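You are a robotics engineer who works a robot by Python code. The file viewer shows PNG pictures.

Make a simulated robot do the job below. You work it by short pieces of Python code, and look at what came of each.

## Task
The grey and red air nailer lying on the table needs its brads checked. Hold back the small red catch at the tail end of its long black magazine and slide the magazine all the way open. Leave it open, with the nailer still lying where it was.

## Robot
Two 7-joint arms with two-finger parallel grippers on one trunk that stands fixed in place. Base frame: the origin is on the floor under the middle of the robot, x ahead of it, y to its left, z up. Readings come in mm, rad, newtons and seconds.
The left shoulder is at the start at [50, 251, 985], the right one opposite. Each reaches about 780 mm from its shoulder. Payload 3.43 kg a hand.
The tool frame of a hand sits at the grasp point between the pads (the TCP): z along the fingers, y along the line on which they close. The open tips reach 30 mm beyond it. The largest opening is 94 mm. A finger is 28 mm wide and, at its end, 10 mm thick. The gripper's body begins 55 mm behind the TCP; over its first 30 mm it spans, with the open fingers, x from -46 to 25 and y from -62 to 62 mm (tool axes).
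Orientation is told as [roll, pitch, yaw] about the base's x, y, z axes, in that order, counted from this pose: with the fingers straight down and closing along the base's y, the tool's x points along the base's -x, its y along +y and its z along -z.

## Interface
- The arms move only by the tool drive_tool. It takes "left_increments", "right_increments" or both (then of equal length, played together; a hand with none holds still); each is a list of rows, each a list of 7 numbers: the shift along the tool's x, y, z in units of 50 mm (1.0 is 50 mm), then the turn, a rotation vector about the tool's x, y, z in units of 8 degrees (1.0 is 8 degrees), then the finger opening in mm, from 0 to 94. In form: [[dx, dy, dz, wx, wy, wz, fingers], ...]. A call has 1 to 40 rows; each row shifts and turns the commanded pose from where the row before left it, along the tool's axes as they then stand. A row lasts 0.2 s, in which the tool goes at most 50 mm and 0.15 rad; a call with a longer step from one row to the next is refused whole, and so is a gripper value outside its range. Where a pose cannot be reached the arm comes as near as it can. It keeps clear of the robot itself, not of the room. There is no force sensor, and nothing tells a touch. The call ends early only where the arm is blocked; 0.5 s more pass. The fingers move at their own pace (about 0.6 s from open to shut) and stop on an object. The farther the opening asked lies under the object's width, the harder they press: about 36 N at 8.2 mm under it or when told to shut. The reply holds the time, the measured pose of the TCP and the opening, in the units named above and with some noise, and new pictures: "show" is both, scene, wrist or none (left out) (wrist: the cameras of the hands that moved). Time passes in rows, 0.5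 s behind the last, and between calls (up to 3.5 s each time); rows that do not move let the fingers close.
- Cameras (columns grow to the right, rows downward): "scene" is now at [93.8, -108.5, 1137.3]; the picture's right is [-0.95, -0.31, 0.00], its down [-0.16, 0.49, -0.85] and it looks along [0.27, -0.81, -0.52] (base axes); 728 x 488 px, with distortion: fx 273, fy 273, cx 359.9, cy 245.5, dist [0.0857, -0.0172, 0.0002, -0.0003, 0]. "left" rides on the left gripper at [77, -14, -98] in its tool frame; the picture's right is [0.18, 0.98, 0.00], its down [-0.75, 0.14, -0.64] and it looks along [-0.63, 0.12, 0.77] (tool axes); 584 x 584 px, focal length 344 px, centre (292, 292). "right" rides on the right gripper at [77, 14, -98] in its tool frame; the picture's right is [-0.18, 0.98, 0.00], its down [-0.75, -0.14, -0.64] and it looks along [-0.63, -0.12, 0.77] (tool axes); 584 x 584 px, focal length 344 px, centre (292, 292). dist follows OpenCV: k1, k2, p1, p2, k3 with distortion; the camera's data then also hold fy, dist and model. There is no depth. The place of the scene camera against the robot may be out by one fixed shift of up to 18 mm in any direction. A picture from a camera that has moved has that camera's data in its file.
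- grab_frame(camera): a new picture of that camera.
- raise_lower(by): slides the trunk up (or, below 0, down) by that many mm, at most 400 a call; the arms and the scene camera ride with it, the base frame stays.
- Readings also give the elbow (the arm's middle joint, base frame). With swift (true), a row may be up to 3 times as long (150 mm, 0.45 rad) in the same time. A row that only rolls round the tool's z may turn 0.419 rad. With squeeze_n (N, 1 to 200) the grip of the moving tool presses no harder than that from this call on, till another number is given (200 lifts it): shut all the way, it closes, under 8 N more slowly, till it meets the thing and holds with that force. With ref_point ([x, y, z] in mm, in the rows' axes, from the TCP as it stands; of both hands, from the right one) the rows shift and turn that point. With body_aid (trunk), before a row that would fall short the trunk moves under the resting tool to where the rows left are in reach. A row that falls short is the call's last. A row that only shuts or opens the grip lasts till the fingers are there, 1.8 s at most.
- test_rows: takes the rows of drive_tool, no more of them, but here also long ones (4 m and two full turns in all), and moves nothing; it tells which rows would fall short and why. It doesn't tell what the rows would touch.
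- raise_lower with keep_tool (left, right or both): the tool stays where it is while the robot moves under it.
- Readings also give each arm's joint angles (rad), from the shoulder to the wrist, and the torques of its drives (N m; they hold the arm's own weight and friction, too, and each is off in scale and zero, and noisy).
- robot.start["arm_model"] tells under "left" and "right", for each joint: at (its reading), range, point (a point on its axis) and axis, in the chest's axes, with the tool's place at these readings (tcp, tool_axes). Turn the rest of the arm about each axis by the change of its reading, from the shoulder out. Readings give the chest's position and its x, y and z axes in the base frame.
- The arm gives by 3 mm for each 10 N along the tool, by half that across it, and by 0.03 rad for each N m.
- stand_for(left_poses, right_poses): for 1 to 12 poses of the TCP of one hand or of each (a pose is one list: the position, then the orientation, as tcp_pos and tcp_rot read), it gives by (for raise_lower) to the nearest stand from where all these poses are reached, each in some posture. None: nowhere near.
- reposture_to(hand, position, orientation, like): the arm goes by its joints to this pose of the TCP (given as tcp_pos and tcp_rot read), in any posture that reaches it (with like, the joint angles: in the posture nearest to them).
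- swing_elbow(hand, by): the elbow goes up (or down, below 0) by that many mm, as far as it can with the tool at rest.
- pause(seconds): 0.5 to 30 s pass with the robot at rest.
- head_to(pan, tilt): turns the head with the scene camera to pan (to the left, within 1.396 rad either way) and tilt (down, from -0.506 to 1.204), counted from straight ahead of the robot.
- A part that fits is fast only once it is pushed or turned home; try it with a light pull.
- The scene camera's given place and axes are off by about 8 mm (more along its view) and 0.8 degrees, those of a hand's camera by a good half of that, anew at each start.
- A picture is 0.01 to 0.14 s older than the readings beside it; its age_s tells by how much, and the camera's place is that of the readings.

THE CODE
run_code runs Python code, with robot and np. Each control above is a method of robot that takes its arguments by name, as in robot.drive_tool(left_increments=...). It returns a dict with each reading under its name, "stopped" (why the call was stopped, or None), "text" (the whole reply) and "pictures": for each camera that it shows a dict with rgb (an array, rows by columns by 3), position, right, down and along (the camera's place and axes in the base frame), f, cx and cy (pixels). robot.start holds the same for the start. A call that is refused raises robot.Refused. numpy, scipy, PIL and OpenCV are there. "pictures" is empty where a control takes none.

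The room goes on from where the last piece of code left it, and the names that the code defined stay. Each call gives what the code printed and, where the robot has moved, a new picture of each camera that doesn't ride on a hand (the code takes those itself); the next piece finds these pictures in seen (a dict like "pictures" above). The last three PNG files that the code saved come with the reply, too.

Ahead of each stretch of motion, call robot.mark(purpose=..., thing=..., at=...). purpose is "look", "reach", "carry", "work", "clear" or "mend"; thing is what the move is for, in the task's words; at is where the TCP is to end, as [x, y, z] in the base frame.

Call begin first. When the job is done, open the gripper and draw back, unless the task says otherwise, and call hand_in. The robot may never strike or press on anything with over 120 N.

Request:
begin()

```text
The code runs in /workdir/runs/start0.
t: 0.0
left_tcp_pos: [424.2, -58.7, 1008.2]
left_tcp_rot: [-0.001, 0.0, 0.001]
left_opening: 94.0
left_joint angles: [2.009, -0.133, -1.435, 1.012, -1.229, 1.855, -1.918]
left_joint torques: [12.88, 2.76, 4.08, -1.96, 0.0, 0.03, -0.1]
left_elbow: [315.6, 191.4, 1110.0]
right_tcp_pos: [299.0, -352.2, 956.5]
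right_tcp_rot: [-0.002, -0.001, -0.001]
right_opening: 94.0
right_joint angles: [0.005, 1.977, 0.407, 2.149, -1.007, 1.665, -2.452]
right_joint torques: [5.72, 5.23, 2.86, -2.87, -0.02, -0.12, -0.03]
right_elbow: [65.7, -520.7, 1106.0]
trunk travel left (down, up): [-200.0, 232.0]
chest position: [0.2, 0.7, 984.4]
chest axes: [[1.0, 0.0, 0.0], [0.0, 1.0, 0.0], [0.0, 0.0, 1.0]]
head pan, tilt: [-1.255, 0.548]
at 0 s; pictures: scene
```

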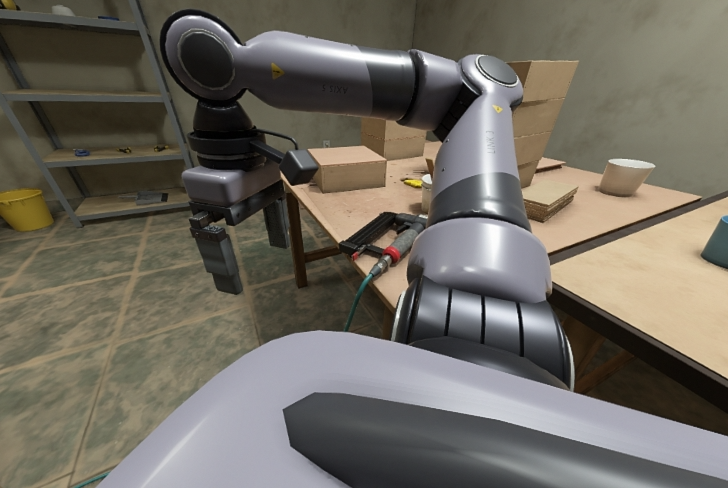

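```python
from PIL import Image
import cv2, json
print(robot.start.keys())
print(robot.start['arm_model'])
for c in ['scene','left','right']:
    r=robot.grab_frame(camera=c)
    p=r['pictures'][c]
    print({k:v for k,v in p.items() if k!='rgb'})
    im=Image.fromarray(p['rgb'])
    if c=='scene': im=im.resize((im.width*2,im.height*2),Image.LANCZOS)
    im.save(c+'0.png')
print(r['text'])
```

```text
dict_keys(['stopped', 'text', 't', 'left_tcp_pos', 'left_tcp_rot', 'left_opening', 'left_joint angles', 'left_joint torques', 'left_elbow', 'right_tcp_pos', 'right_tcp_rot', 'right_opening', 'right_joint angles', 'right_joint torques', 'right_elbow', 'trunk travel left (down, up)', 'chest position', 'chest axes', 'head pan, tilt', 'pictures', 'arm_model'])
{'left': {'at': [2.0094, -0.13247, -1.43518, 1.01194, -1.22924, 1.85459, -1.91777], 'range': [[-1.15192, 2.96706], [-0.40143, 2.56563], [-2.56563, 2.56563], [0.03491, 2.51327], [-2.86234, 2.86234], [-2.00713, 2.00713], [-3.00197, 3.00197]], 'point': [[50.0, 186.7, 0.0], [50.0, 251.1, 0.0], [130.1, 239.4, 37.6], [313.6, 192.2, 126.6], [360.8, 117.2, 158.8], [424.8, -59.6, 213.7], [424.8, -59.6, 158.7]], 'axis': [[0.0, -1.0, 0.0], [-0.4246, 0.0, 0.9054], [-0.8974, 0.132, -0.4209], [0.4045, -0.1341, -0.9046], [-0.3268, 0.9027, -0.2799], [0.9403, 0.3404, -0.0001], [0.0001, 0.0, 1.0]], 'slides': [False, False, False, False, False, False, False], 'tcp': [424.7, -59.6, 23.7], 'tool_axes': [[-1.0, -0.0002, 0.0001], [-0.0002, 1.0, 0.0], [-0.0001, 0.0, -1.0]]}, 'right': {'at': [0.00593, 1.97676, 0.40701, 2.14798, -1.00688, 1.66417, -2.45306], 'range': [[-1.15192, 2.96706], [-0.40143, 2.56563], [-2.56563, 2.56563], [0.03491, 2.51327], [-2.86234, 2.86234], [-2.00713, 2.00713], [-3.00197, 3.00197]], 'point': [[50.0, -186.7, 0.0], [50.0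, -251.1, 0.0], [49.8, -333.2, 35.3], [67.6, -521.4, 124.9], [148.5, -476.8, 144.2], [299.1, -353.0, 162.6], [299.1, -353.0, 107.6]], 'axis': [[0.0, -1.0, 0.0], [-1.0, 0.0, -0.006], [-0.0024, -0.9187, 0.3949], [-0.4008, 0.3626, 0.8413], [0.769, 0.6323, 0.0938], [-0.6351, 0.7724, -0.0003], [0.0006, 0.0001, -1.0]], 'slides': [False, False, False, False, False, False, False], 'tcp': [299.2, -353.0, -27.4], 'tool_axes': [[-1.0, 0.0005, -0.0006], [0.0005, 1.0, 0.0001], [0.0006, 0.0001, -1.0]]}}
{'position': array([  93.8, -108.5, 1137.3]), 'right': array([-0.9506, -0.3104,  0.    ]), 'down': array([-0.1616,  0.4949, -0.8538]), 'along': array([ 0.265 , -0.8116, -0.5206]), 'f': 273.0, 'cx': 359.9, 'cy': 245.5, 'fy': 273.0, 'dist': array([ 0.0857, -0.0172,  0.0002, -0.0003,  0.    ]), 'model': 'radial', 'age_s': 0.016}
{'position': array([ 347.1,  -73.9, 1105.6]), 'right': array([-1.845e-01,  9.829e-01, -6.000e-04]), 'down': array([0.7531, 0.1418, 0.6425]), 'along': array([ 0.6316,  0.1181, -0.7663]), 'f': 344.0, 'cx': 292.0, 'cy': 292.0, 'age_s': 0.041}
{'position': array([ 222.3, -337.9, 1056.6]), 'right': array([1.836e-01, 9.830e-01, 5.000e-04]), 'down': array([ 0.7527, -0.1409,  0.6431]), 'along': array([ 0.6323, -0.1177, -0.7658]), 'f': 344.0, 'cx': 292.0, 'cy': 292.0, 'age_s': 0.026}
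taken
at 0 s; pictures: scene0.png, left0.png, right0.png
```

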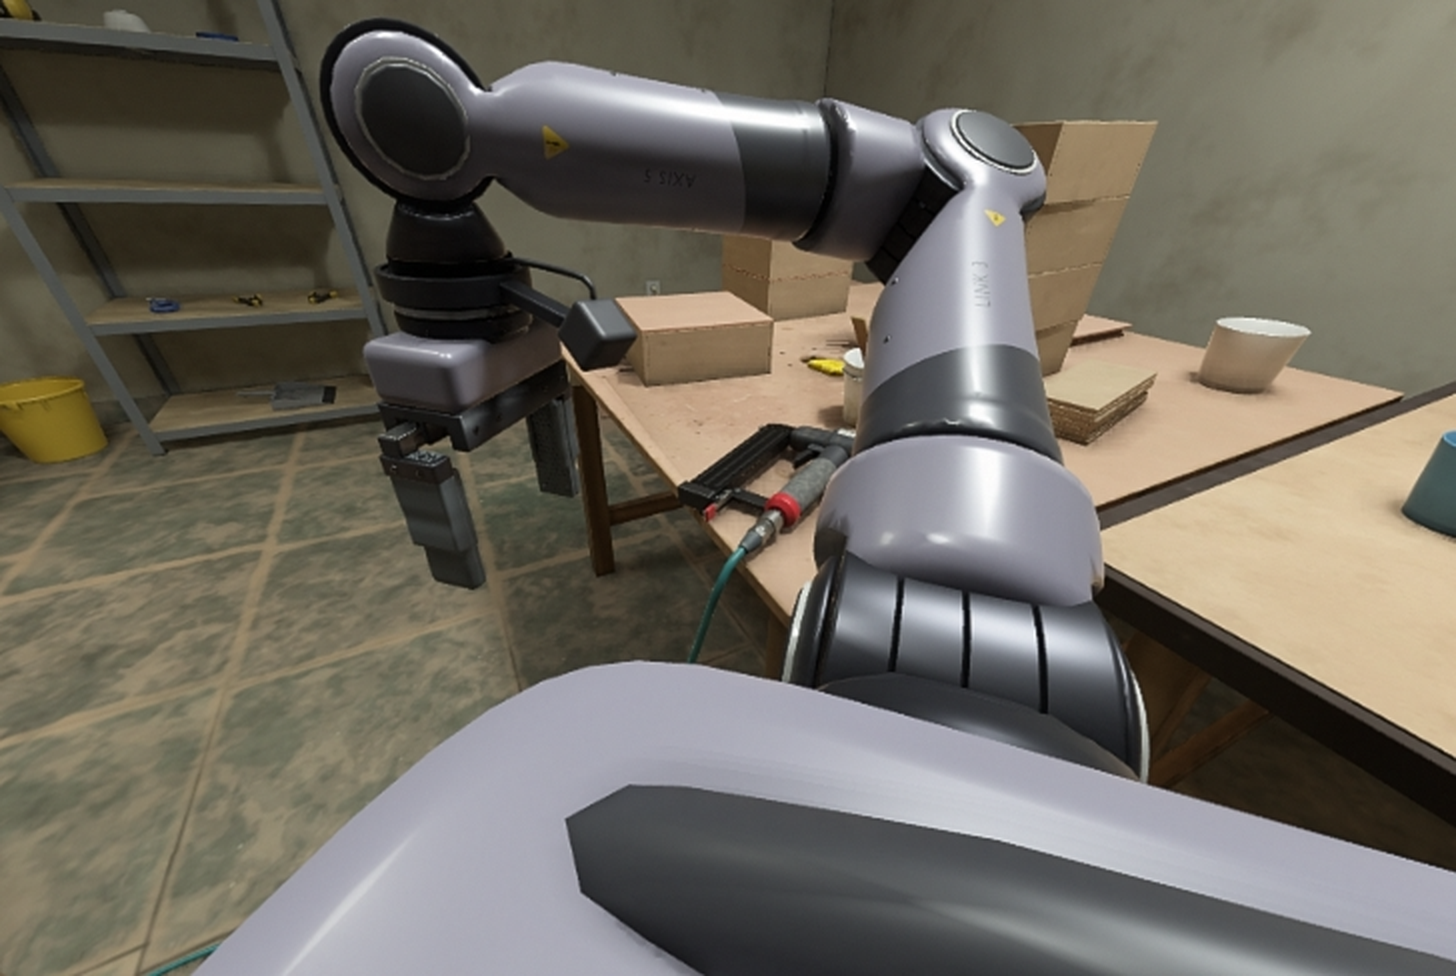

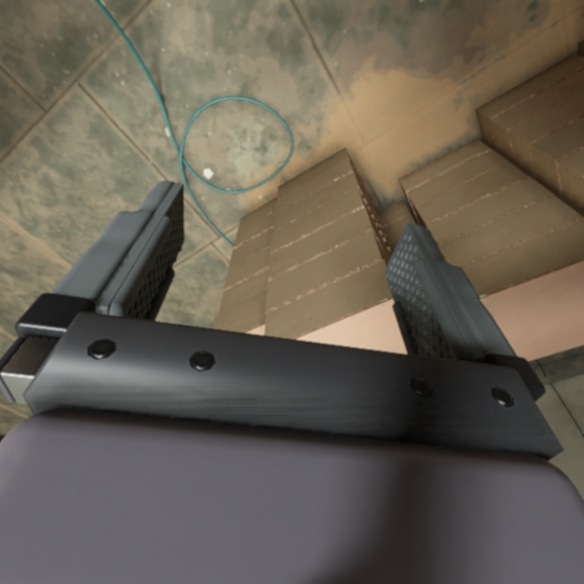

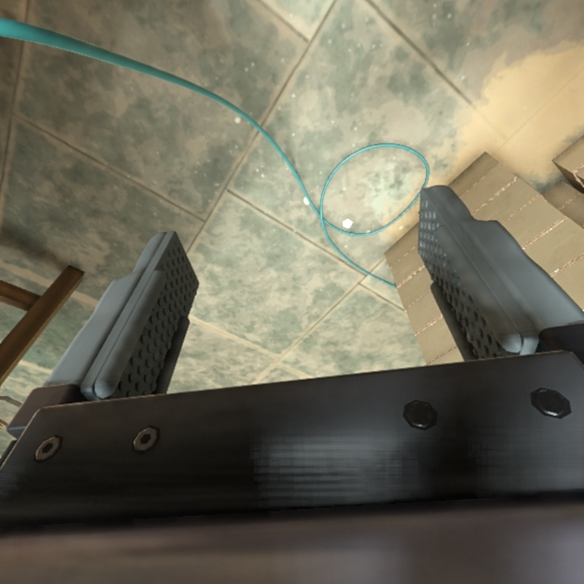

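```python
frames=[robot.grab_frame(camera='scene')['pictures']['scene'] for i in range(8)]
S0=dict(frames[0]); S0['rgb']=np.mean([f['rgb'].astype(float) for f in frames],0).astype(np.uint8)
def crop(p,x0,y0,x1,y1,s,name,gamma=1.0,grid=None):
    a=p['rgb'] if isinstance(p,dict) else p
    a=(255*(a/255.)**gamma).astype(np.uint8)
    im=Image.fromarray(a[y0:y1,x0:x1]).resize((int((x1-x0)*s),int((y1-y0)*s)),Image.BICUBIC)
    if grid:
        from PIL import ImageDraw
        d=ImageDraw.Draw(im)
        for x in range((x0//grid+1)*grid,x1,grid):
            X=(x-x0+.5)*s; d.line([(X,0),(X,8)],fill=(255,255,0)); d.text((X+2,8),str(x),fill=(255,255,0))
        for y in range((y0//grid+1)*grid,y1,grid):
            Y=(y-y0+.5)*s; d.line([(0,Y),(8,Y)],fill=(255,255,0)); d.text((10,Y-4),str(y),fill=(255,255,0))
    im.save(name); return im
crop(S0,325,195,445,305,9,'c1.png',0.7,10)
def ray(p,u,v):
    if 'dist' in p:
        K=np.array([[p['f'],0,p['cx']],[0,p['fy'],p['cy']],[0,0,1]])
        x,y=cv2.undistortPoints(np.array([[[u,v]]],float),K,np.array(p['dist']))[0,0]
    else:
        x=(u-p['cx'])/p['f']; y=(v-p['cy'])/p['f']
    d=x*np.array(p['right'])+y*np.array(p['down'])+np.array(p['along'])
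    return np.array(p['position'],float),d/np.linalg.norm(d)
def onz(p,u,v,z):
    o,d=ray(p,u,v); return o+d*(z-o[2])/d[2]
for z in [700,750,800,850]:
    print(z,[onz(S0,*uv,z).round() for uv in [(355,255),(340,246),(386,214),(393,254),(372,277),(402,308),(284,178)]])
print(onz(S0,302,287,0))
```

```text
700 [array([ 313., -735.,  700.]), array([ 373., -769.,  700.]), array([  294., -1039.,   700.]), array([ 210., -775.,  700.]), array([ 238., -651.,  700.]), array([ 144., -565.,  700.]), array([  887., -1297.,   700.])]
750 [array([ 288., -664.,  750.]), array([ 342., -693.,  750.]), array([ 271., -932.,  750.]), array([ 196., -699.,  750.]), array([ 222., -589.,  750.]), array([ 139., -513.,  750.]), array([  797., -1161.,   750.])]
800 [array([ 263., -592.,  800.]), array([ 310., -618.,  800.]), array([ 248., -826.,  800.]), array([ 183., -623.,  800.]), array([ 205., -527.,  800.]), array([ 133., -461.,  800.]), array([  706., -1025.,   800.])]
850 [array([ 238., -520.,  850.]), array([ 278., -542.,  850.]), array([ 225., -720.,  850.]), array([ 170., -546.,  850.]), array([ 189., -465.,  850.]), array([ 127., -409.,  850.]), array([ 615., -889.,  850.])]
[  865.85476139 -1283.88168446     0.        ]
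at 0 s; pictures: c1.png
```

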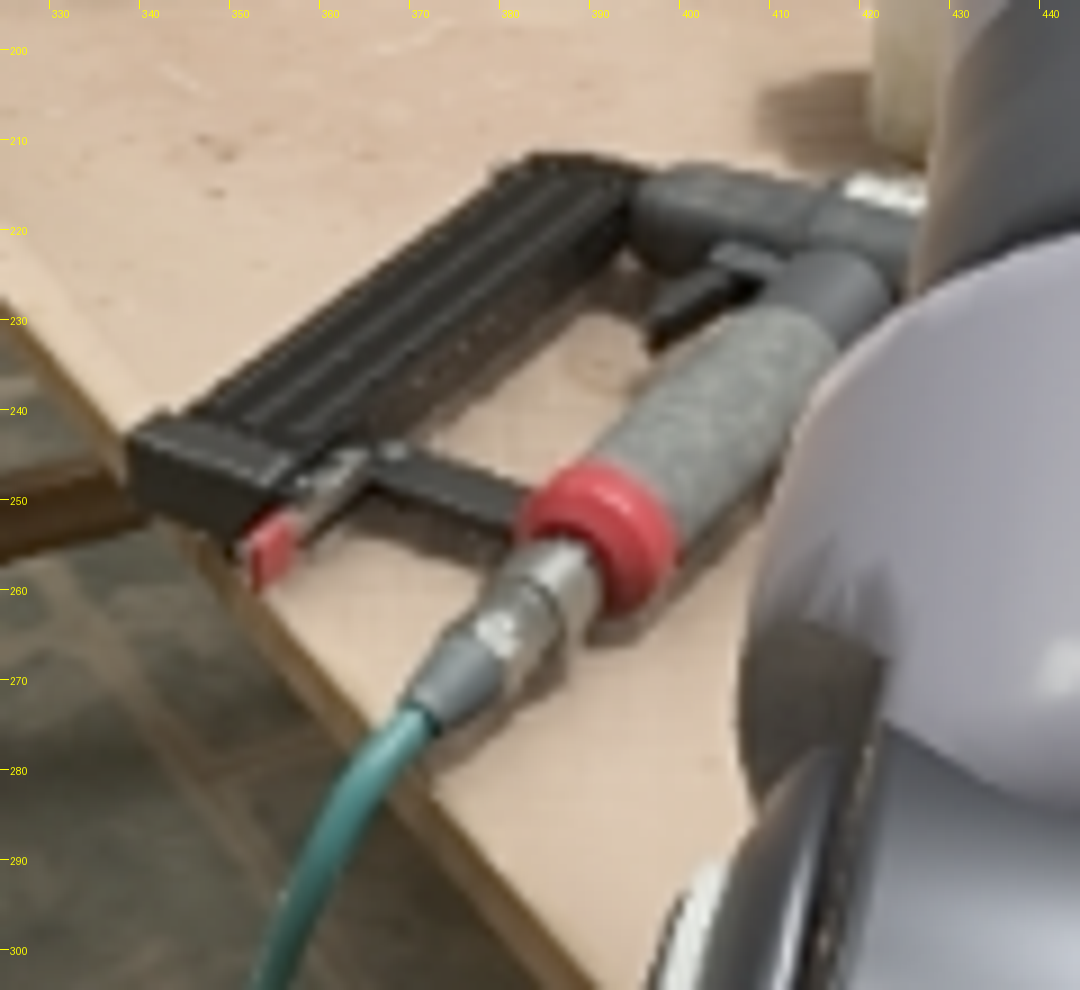

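```python
crop(S0,260,140,400,310,6,'c1.png',0.7,10)
crop(S0,400,130,728,420,3.5,'c2.png',0.8,20)
```

```text
at 0 s; pictures: c1.png, c2.png
```

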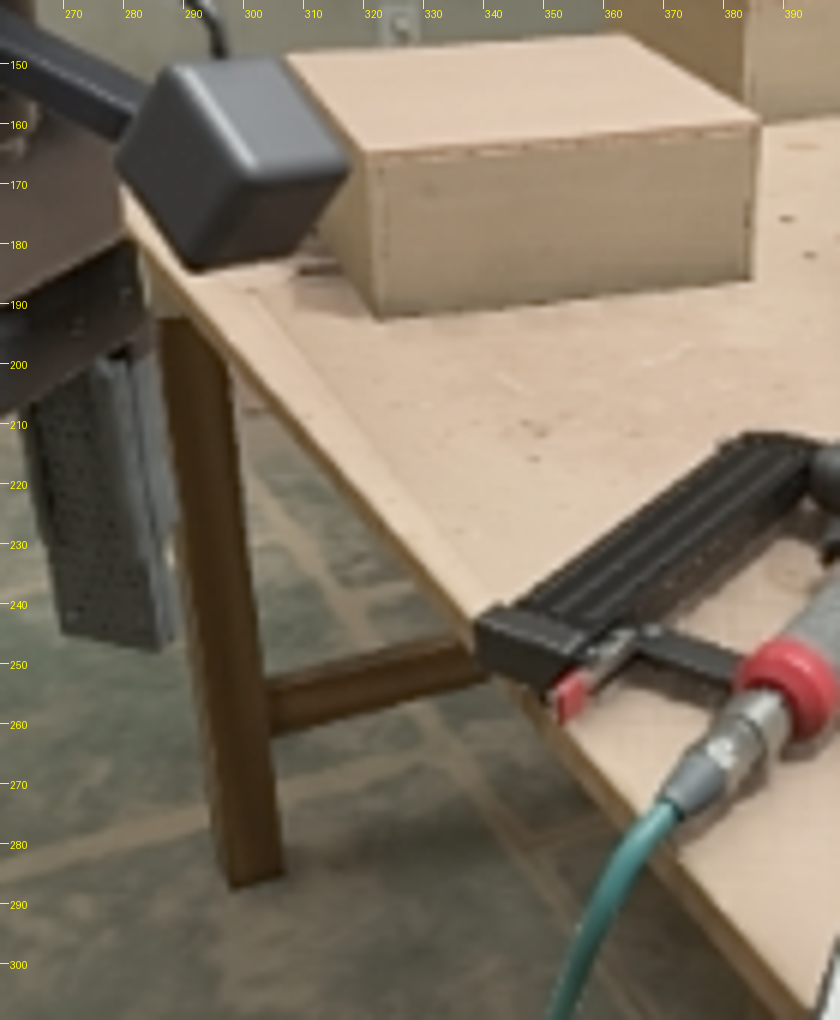

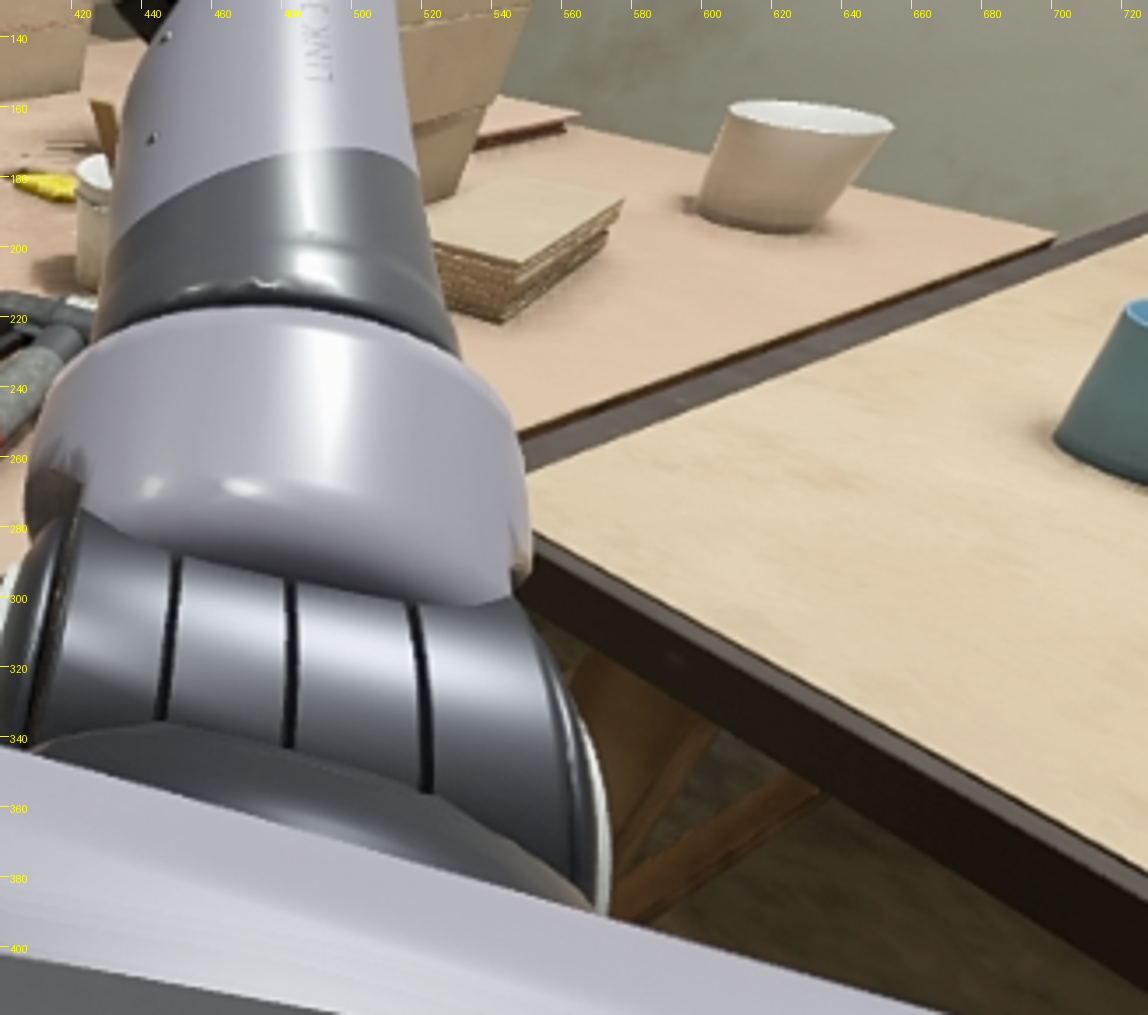

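```python
from scipy.spatial.transform import Rotation as Rot
foot=onz(S0,297.5,287,0); print(foot)
for z in [700,730,760,790,820]:
    a=onz(S0,280,172,z); b=onz(S0,392,304.5,z)
    d=(a-b)[:2]; d/=np.linalg.norm(d); n=np.array([d[1],-d[0]])
    print(z,a.round(),b.round(),d.round(3),'leg inside by',((foot-a)[:2]@n).round(), 'along',((foot-a)[:2]@d).round())
    print('   tail',onz(S0,347,245,z+30).round(),'nose',onz(S0,386,214,z+30).round(),'catch',onz(S0,354.5,255,z+25).round(),'ring',onz(S0,391,254,z+25).round())
R0=np.diag([-1.,1,-1])
def Rof(rpy): return Rot.from_euler('xyz',rpy).as_matrix()@R0
def rpyof(R): return Rot.from_matrix(R@R0.T).as_euler('xyz')
for yaw in [-106,74]:
    for pos in [[300,-650,770],[300,-650,900],[340,-500,770]]:
        print(yaw,pos,robot.stand_for(right_poses=[pos+[0,0,np.radians(yaw)]])['text'])
```

```text
[  893.0199417  -1275.27079101     0.        ]
700 [  961. -1380.   700.] [ 168. -569.  700.] [ 0.7   -0.715] leg inside by -24.0 along -122.0
   tail [ 337. -735.  730.] nose [ 280. -975.  730.] catch [ 302. -699.  725.] ring [ 208. -735.  725.]
730 [  902. -1292.   730.] [ 163. -537.  730.] [ 0.7   -0.715] leg inside by -6.0 along -18.0
   tail [ 319. -688.  760.] nose [ 266. -911.  760.] catch [ 287. -656.  755.] ring [ 200. -689.  755.]
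760 [  842. -1205.   760.] [ 158. -506.  760.] [ 0.7   -0.715] leg inside by 13.0 along 85.0
   tail [ 301. -642.  790.] nose [ 252. -847.  790.] catch [ 272. -613.  785.] ring [ 192. -644.  785.]
790 [  783. -1118.   790.] [ 153. -474.  790.] [ 0.7   -0.715] leg inside by 31.0 along 189.0
   tail [ 283. -596.  820.] nose [ 239. -783.  820.] catch [ 257. -570.  815.] ring [ 183. -598.  815.]
820 [  723. -1031.   820.] [ 147. -443.  820.] [ 0.7   -0.715] leg inside by 50.0 along 293.0
   tail [ 266. -550.  850.] nose [ 225. -720.  850.] catch [ 242. -527.  845.] ring [ 175. -553.  845.]
-106 [300, -650, 770] by: 0.0
-106 [300, -650, 900] by: 100.0
-106 [340, -500, 770] by: 0.0
74 [300, -650, 770] by: 0.0
74 [300, -650, 900] by: 100.0
74 [340, -500, 770] by: 0.0
at 0 s; pictures: scene
```

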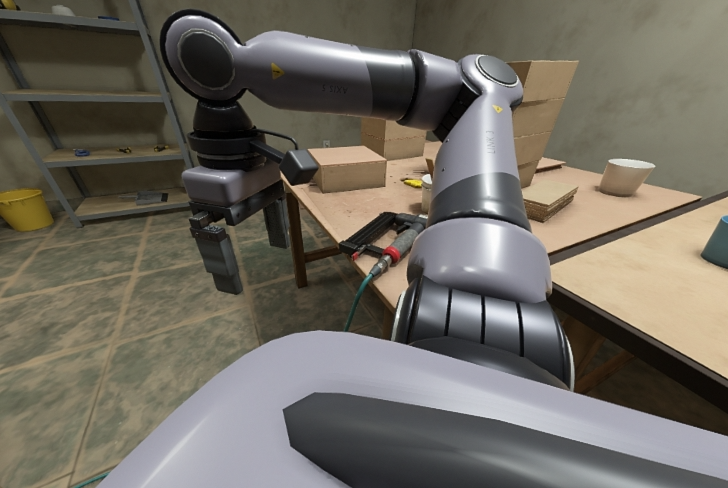

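```python
def mkrows(p0,Ra,p1,Rb,g0,g1,n=None,vmax=35,wmax=0.13,ease=True):
    p0=np.array(p0,float);p1=np.array(p1,float)
    rv=Rot.from_matrix(Ra.T@Rb).as_rotvec()
    D=np.linalg.norm(p1-p0);A=np.linalg.norm(rv)
    k=1.3 if ease else 1.0
    if n is None: n=max(1,int(np.ceil(k*max(D/vmax,A/wmax))))
    t=np.linspace(0,1,n+1)
    s=(0.45*t+0.55*(3*t**2-2*t**3)) if ease else t
    rows=[];R=Ra;p=p0
    for i in range(1,n+1):
        pn=p0+(p1-p0)*s[i];Rn=Ra@Rot.from_rotvec(rv*s[i]).as_matrix()
        d=R.T@(pn-p)/50;w=Rot.from_matrix(R.T@Rn).as_rotvec()/np.radians(8)
        rows.append([*map(float,d),*map(float,w),float(g0+(g1-g0)*s[i])]);R=Rn;p=pn
    return rows
cmd={'p':np.array([299.2,-352.3,957.0]),'R':Rof([0,0,0]),'g':94.}
yaw=np.radians(-104)
P1=np.array([318,-545,890.]);R1=Rof([0,0,yaw])
rows=mkrows(cmd['p'],cmd['R'],P1,R1,94,94,wmax=0.2)
print(len(rows))
rows2=mkrows(P1,R1,[295,-630,790],R1,94,94)+mkrows([295,-630,790],R1,[335,-470,790],R1,94,94)
print(robot.test_rows(right_increments=rows+rows2)['text'])
```

```text
12
every row is in reach
at 0 s; pictures: scene
```

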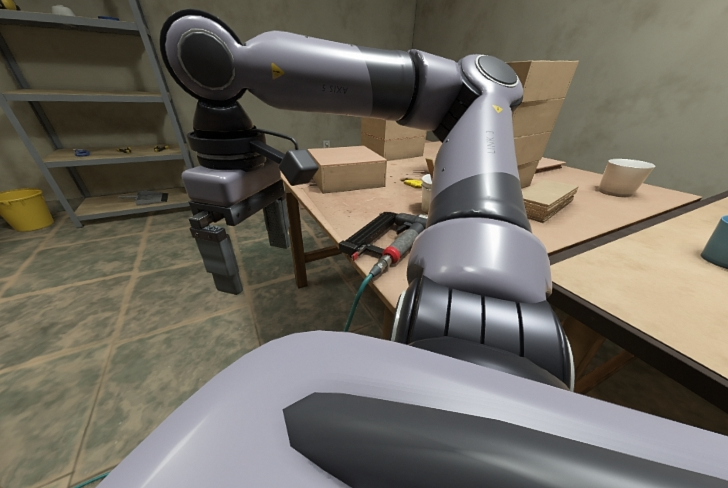

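```python
def go(p,R,g=None,show='wrist',**kw):
    g=cmd['g'] if g is None else g
    extra={k:kw.pop(k) for k in ['squeeze_n'] if k in kw}
    rows=mkrows(cmd['p'],cmd['R'],p,R,cmd['g'],g,**kw)
    r=robot.drive_tool(right_increments=rows,**extra)
    cmd.update(p=np.array(p,float),R=R,g=g)
    print(r['text'])
    return r
def snap(cam,n=5):
    rs=[robot.grab_frame(camera=cam) for i in range(n)]
    fs=[r['pictures'][cam] for r in rs]
    P=dict(fs[-1]);P['rgb']=np.mean([f['rgb'].astype(float) for f in fs],0).round().astype(np.uint8)
    for k in ['position','right','down','along']: P[k]=np.mean([f[k] for f in fs],0)
    return P
P1=np.array([318,-545,900.])
robot.mark(purpose='reach',thing="red catch and tail end of the nailer's magazine",at=P1.tolist())
r=go(P1,R1,wmax=0.145)
W1=snap('right');S1=snap('scene')
crop(W1,0,0,584,584,2,'w.png',0.7,50)
```

```text
t: 3.8
left_tcp_pos: [424.3, -58.7, 1008.2]
left_tcp_rot: [-0.001, 0.0, 0.001]
left_opening: 94.0
left_joint angles: [2.009, -0.131, -1.436, 1.014, -1.23, 1.854, -1.916]
left_joint torques: [12.85, 2.58, 4.49, -1.86, 0.02, 0.05, -0.06]
left_elbow: [315.6, 191.4, 1110.0]
right_tcp_pos: [317.8, -547.5, 900.1]
right_tcp_rot: [0.002, 0.003, -1.82]
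right_opening: 94.0
right_joint angles: [0.422, 1.909, -0.37, 1.719, -1.253, 1.593, -1.302]
right_joint torques: [5.75, 7.83, 3.77, -1.38, 0.01, -0.3, -0.01]
right_elbow: [30.6, -533.8, 1078.2]
right joints allow a turn about the tool's z of: [4.712, -1.745]
trunk travel left (down, up): [-200.0, 232.0]
chest position: [0.2, 0.7, 984.9]
chest axes: [[1.0, 0.0, 0.0], [0.0, 1.0, 0.0001], [0.0, -0.0001, 1.0]]
head pan, tilt: [-1.255, 0.548]
at 4 s; pictures: scene, w.png
```

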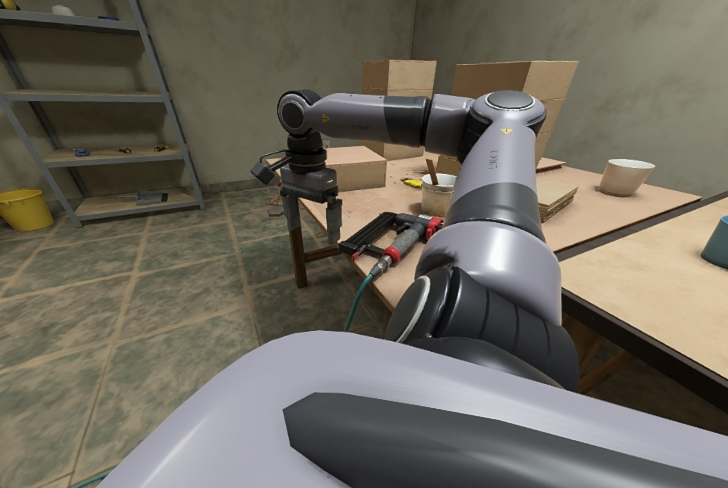

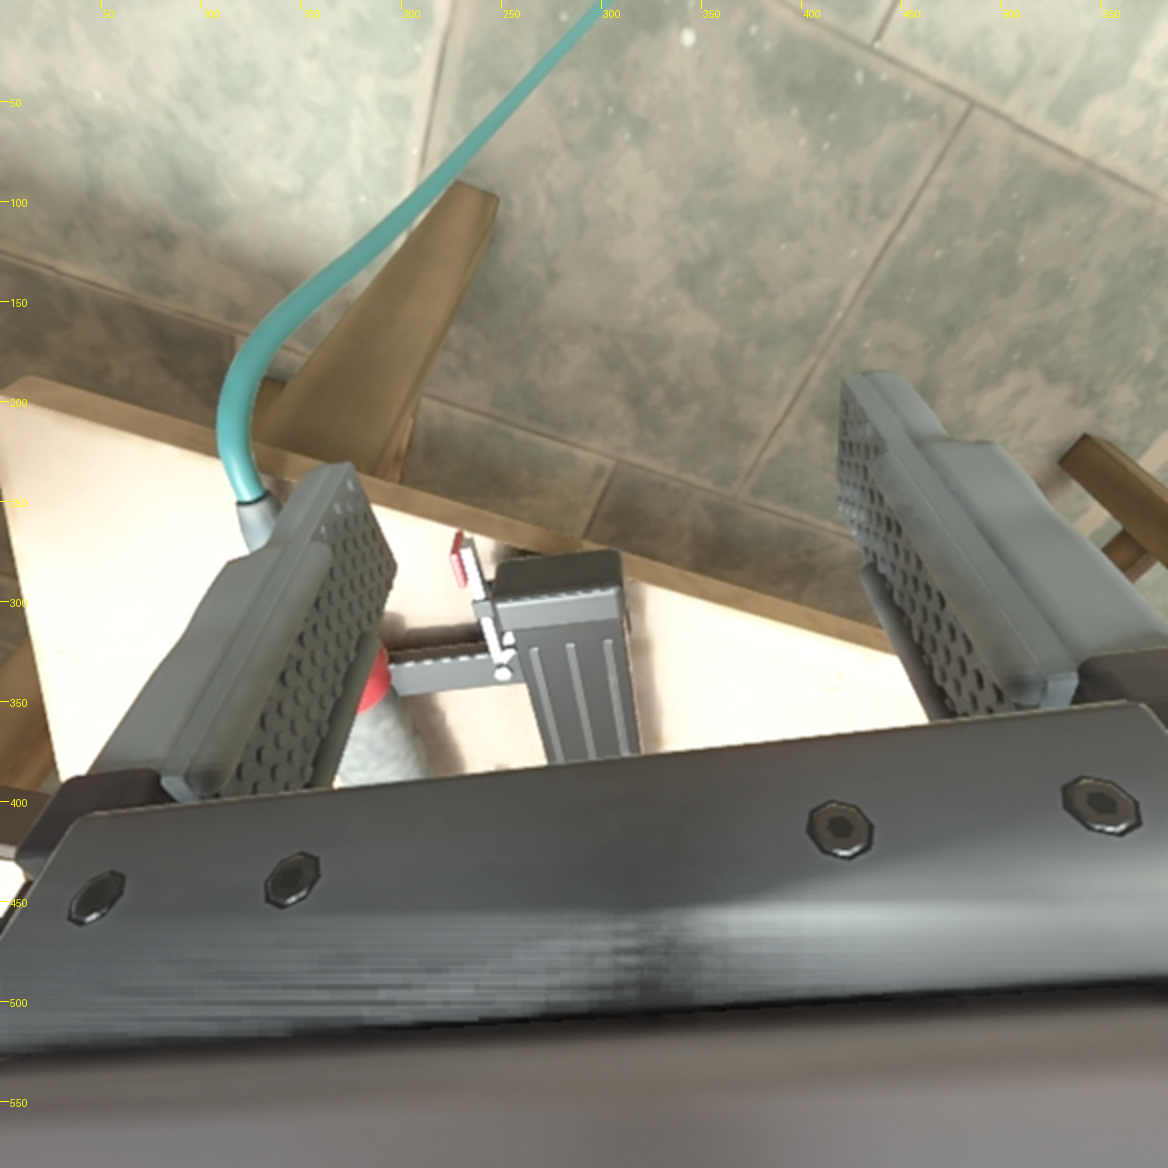

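```python
crop(W1,205,245,335,390,8,'c1.png',1.0,10)
crop(S1,325,195,455,305,8,'c2.png',0.7,10)
def tri(*obs):
    A=np.zeros((3,3));b=np.zeros(3);L=[]
    for p,u,v in obs:
        o,d=ray(p,u,v);M=np.eye(3)-np.outer(d,d);A+=M;b+=M@o;L.append((o,M))
    x=np.linalg.solve(A,b)
    return x.round(1),[round(float(np.linalg.norm(M@(x-o))),1) for o,M in L]
def proj(p,X):
    d=np.array(X,float)-p['position'];x=d@p['right'];y=d@p['down'];z=d@p['along'];x/=z;y/=z
    if 'dist' in p:
        r2=x*x+y*y;k=1+p['dist'][0]*r2+p['dist'][1]*r2*r2;x*=k;y*=k
    return np.array([p['cx']+p['f']*x,p['cy']+p['f']*y])
print('catch',tri((W1,228,278),(S0,354.5,255)))
print('pin',tri((W1,250.5,335),(S0,368.3,244.5)))
print('hose',tri((W1,126,250),(S0,371.3,274)))
print('cap corner',tri((W1,308,293),(S0,339,243)))
print({k:v for k,v in W1.items() if k!='rgb'})
```

```text
catch (array([ 256.3, -581.3,  813.6]), [6.1, 6.1])
pin (array([ 242. , -636.2,  812.3]), [6.3, 6.3])
hose (array([ 205.1, -538. ,  806. ]), [6.8, 6.8])
cap corner (array([ 302.3, -608.2,  821.3]), [7.3, 7.3])
{'position': array([ 349.7, -477.1,  998.7]), 'right': array([ 0.9077, -0.4197,  0.0012]), 'down': array([-0.3236, -0.6979,  0.6389]), 'along': array([-0.2674, -0.5803, -0.7693]), 'f': 344.0, 'cx': 292.0, 'cy': 292.0, 'age_s': 0.038}
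at 4 s; pictures: c1.png, c2.png
```

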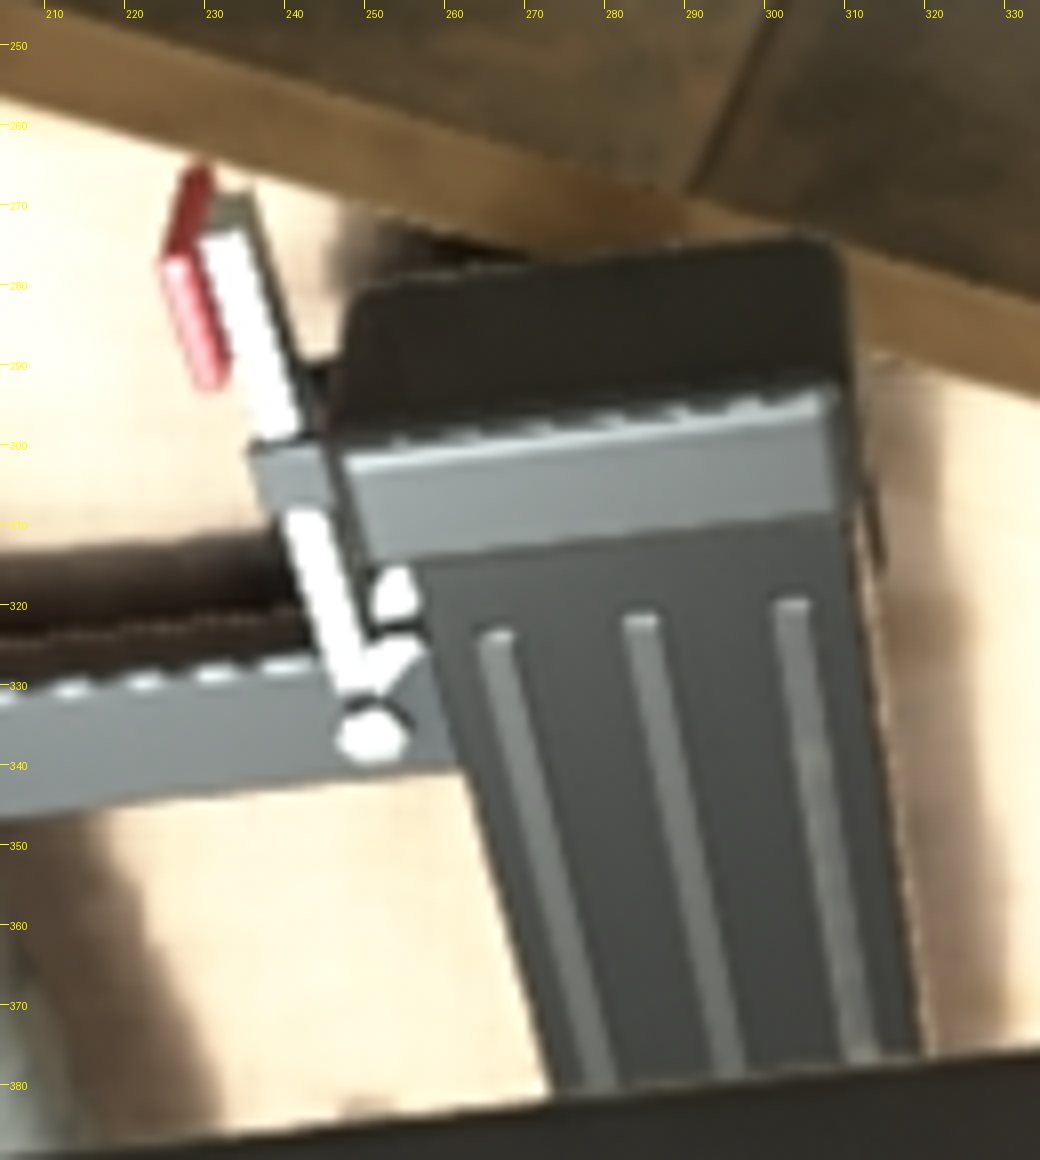

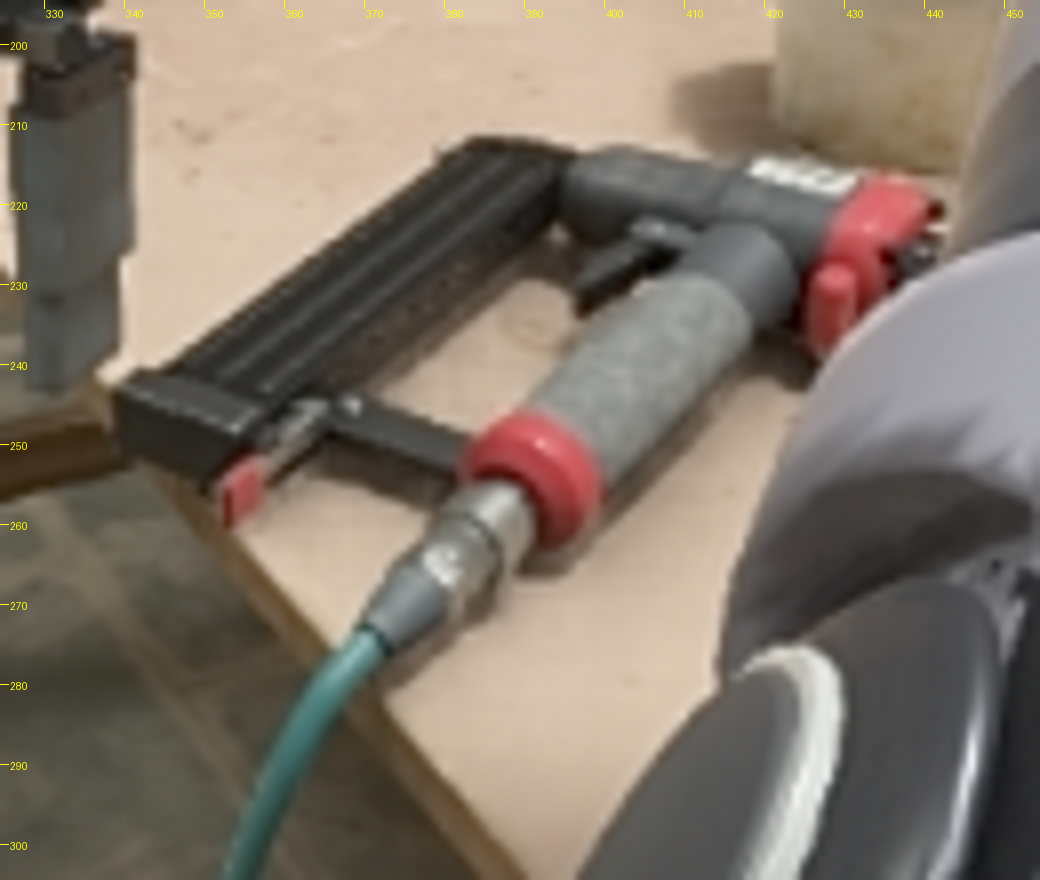

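```python
from PIL import ImageDraw
def rect(p,z,c,ang,w,h,s,name,gamma=1.0,extra=None):
    # top view: image up = direction ang (toward the tail), right = ang-90deg
    a=np.array([np.cos(ang),np.sin(ang),0]);b=np.array([a[1],-a[0],0])
    U,V=np.meshgrid((np.arange(int(w*s))/s-w/2),(h/2-np.arange(int(h*s))/s))
    X=np.array([c[0],c[1],z])+U[...,None]*b+V[...,None]*a
    d=X-p['position'];zz=d@p['along'];x=d@p['right']/zz;y=d@p['down']/zz
    if 'dist' in p:
        r2=x*x+y*y;k=1+p['dist'][0]*r2+p['dist'][1]*r2*r2;x*=k;y*=k
    im=cv2.remap(p['rgb'],(p['cx']+p['f']*x).astype(np.float32),(p['cy']+p['f']*y).astype(np.float32),cv2.INTER_CUBIC)
    im=Image.fromarray((255*(im/255.)**gamma).astype(np.uint8));dr=ImageDraw.Draw(im)
    st=10 if w<200 else 20
    for u in range(-int(w/2)//st*st,int(w/2),st):
        dr.line([((u+w/2)*s,0),((u+w/2)*s,10)],fill=(0,0,255));dr.text(((u+w/2)*s+2,10),str(u),fill=(0,0,255))
        for v in range(-int(h/2)//st*st,int(h/2),st):
            x0,y0=(u+w/2)*s,(h/2-v)*s;dr.ellipse([x0-1,y0-1,x0+1,y0+1],fill=(0,160,255))
    for v in range(-int(h/2)//st*st,int(h/2),st):
        dr.text((2,(h/2-v)*s-5),str(v),fill=(0,0,255))
    im.save(name);return im
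rect(W1,820,[280,-600],np.radians(76),140,140,7,'c1.png')
for uv in [(265.7,324),(284.5,322),(303.3,320),(279.3,381),(295.5,379.5),(312,377.5),(248,302),(308,294)]:
    print(uv,onz(W1,*uv,820).round(1))
Rm=Rof([0.002,0.003,-1.82]);Pm=np.array([317.8,-547.5,900.1])
im=crop(S1,270,170,360,260,10,'c2.png',0.7,10);dr=ImageDraw.Draw(im)
for sx in [-14,14]:
  for sy in [-57,-47,47,57]:
    u,v=proj(S1,Pm+Rm@np.array([sx,sy,30]));x,y=(u-270+.5)*10,(v-170+.5)*10;dr.ellipse([x-3,y-3,x+3,y+3],fill=(255,0,0))
im.save('c2.png')
im=crop(W1,100,150,500,400,3,'c3.png',1,20);dr=ImageDraw.Draw(im)
for sx in [-14,14]:
  for sy in [-57,-47,47,57]:
    u,v=proj(W1,Pm+Rm@np.array([sx,sy,30]));x,y=(u-100+.5)*3,(v-150+.5)*3;dr.ellipse([x-3,y-3,x+3,y+3],fill=(255,0,0))
im.save('c3.png')
```

```text
(265.7, 324) [ 257.3 -631.4  820. ]
(284.5, 322) [ 270.7 -635.4  820. ]
(303.3, 320) [ 283.9 -639.3  820. ]
(279.3, 381) [ 235.9 -697.6  820. ]
(295.5, 379.5) [ 249.4 -701.5  820. ]
(312, 377.5) [ 263.3 -704.9  820. ]
(248, 302) [ 256.2 -607.3  820. ]
(308, 294) [ 296.7 -618.1  820. ]
at 4 s; pictures: c1.png, c2.png, c3.png
```

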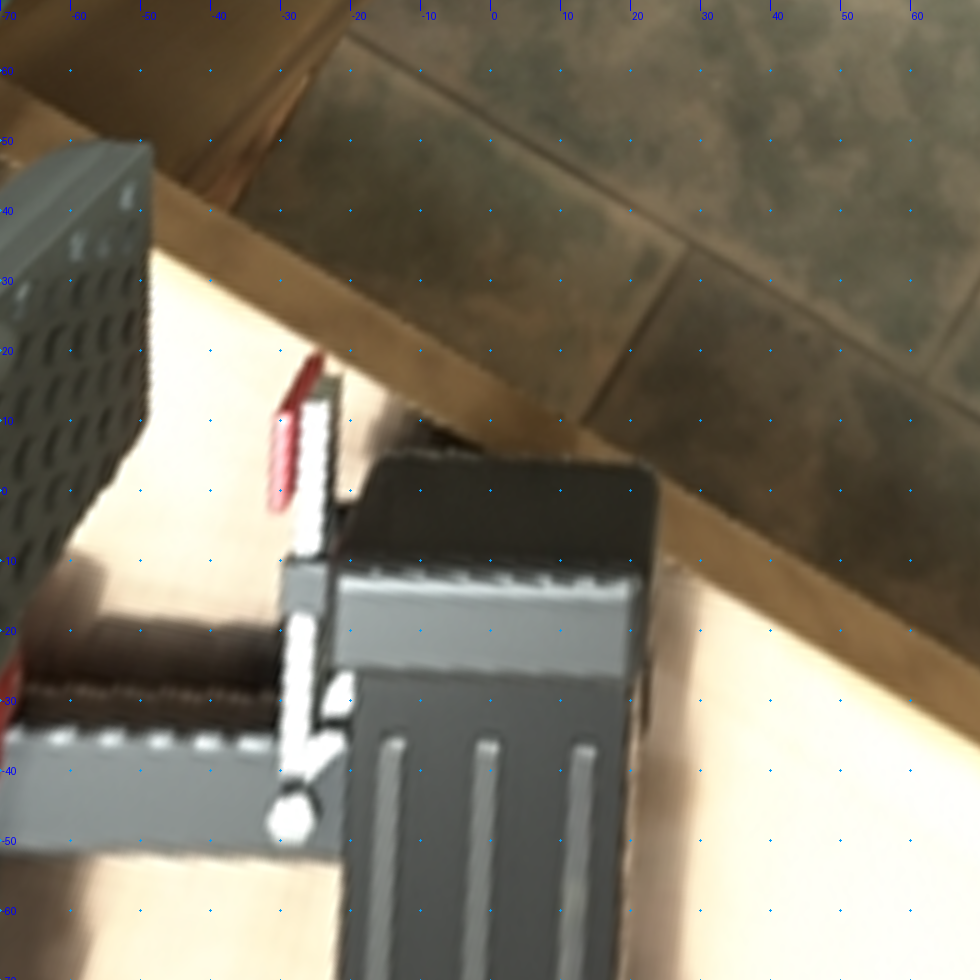

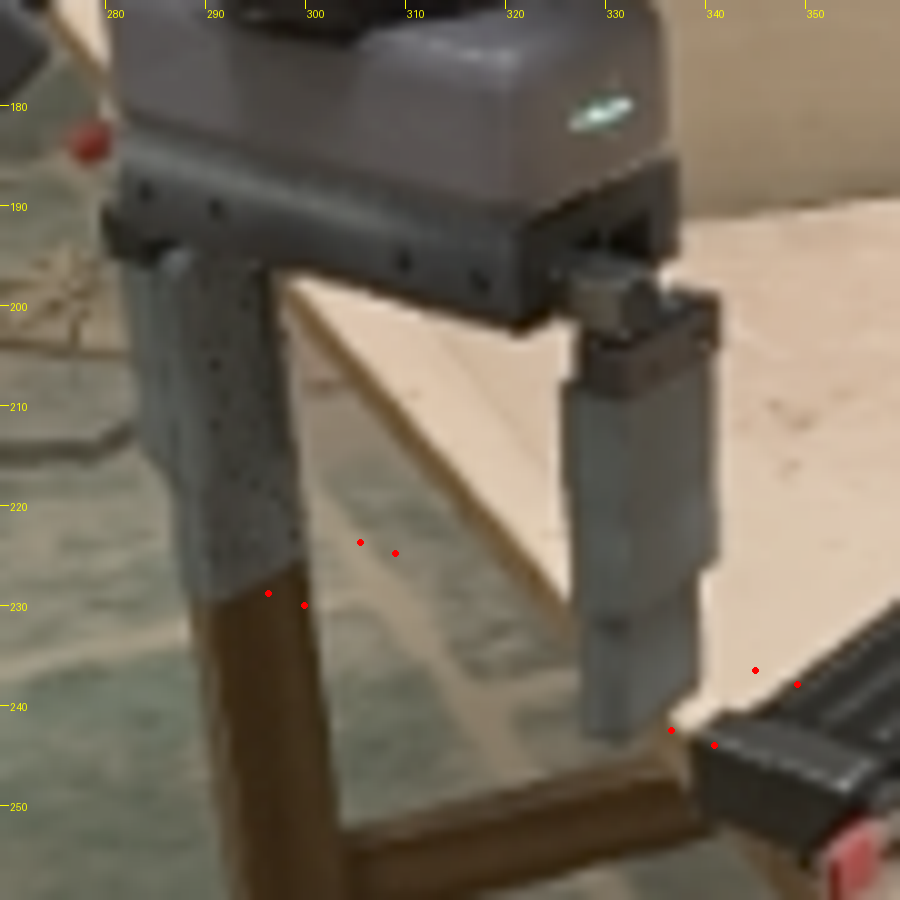

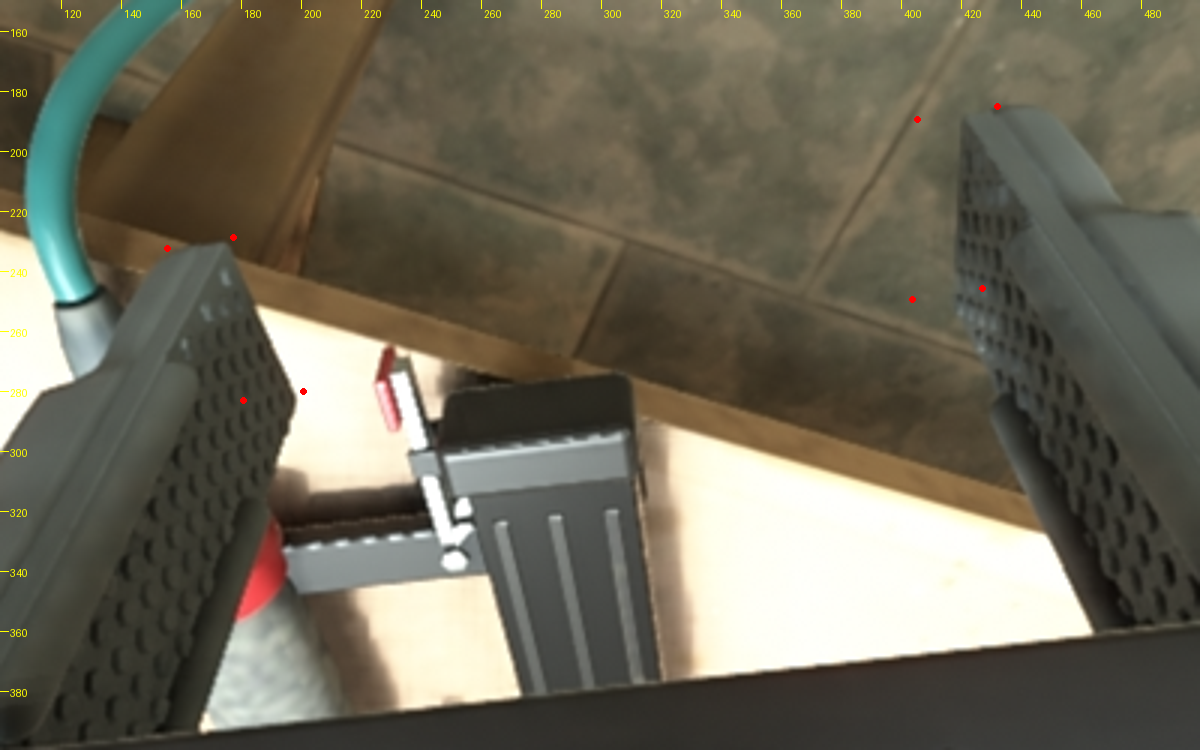

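```python
crop(W1,140,215,220,315,10,'c1.png',0.8,10)
crop(W1,400,170,480,290,9,'c2.png',0.8,10)
W0=dict(robot.start['pictures'].get('right',{})) if 'right' in robot.start['pictures'] else None
crop(W1,0,330,584,540,2.5,'c3.png',0.7,20)
```

```text
at 4 s; pictures: c1.png, c2.png, c3.png
```

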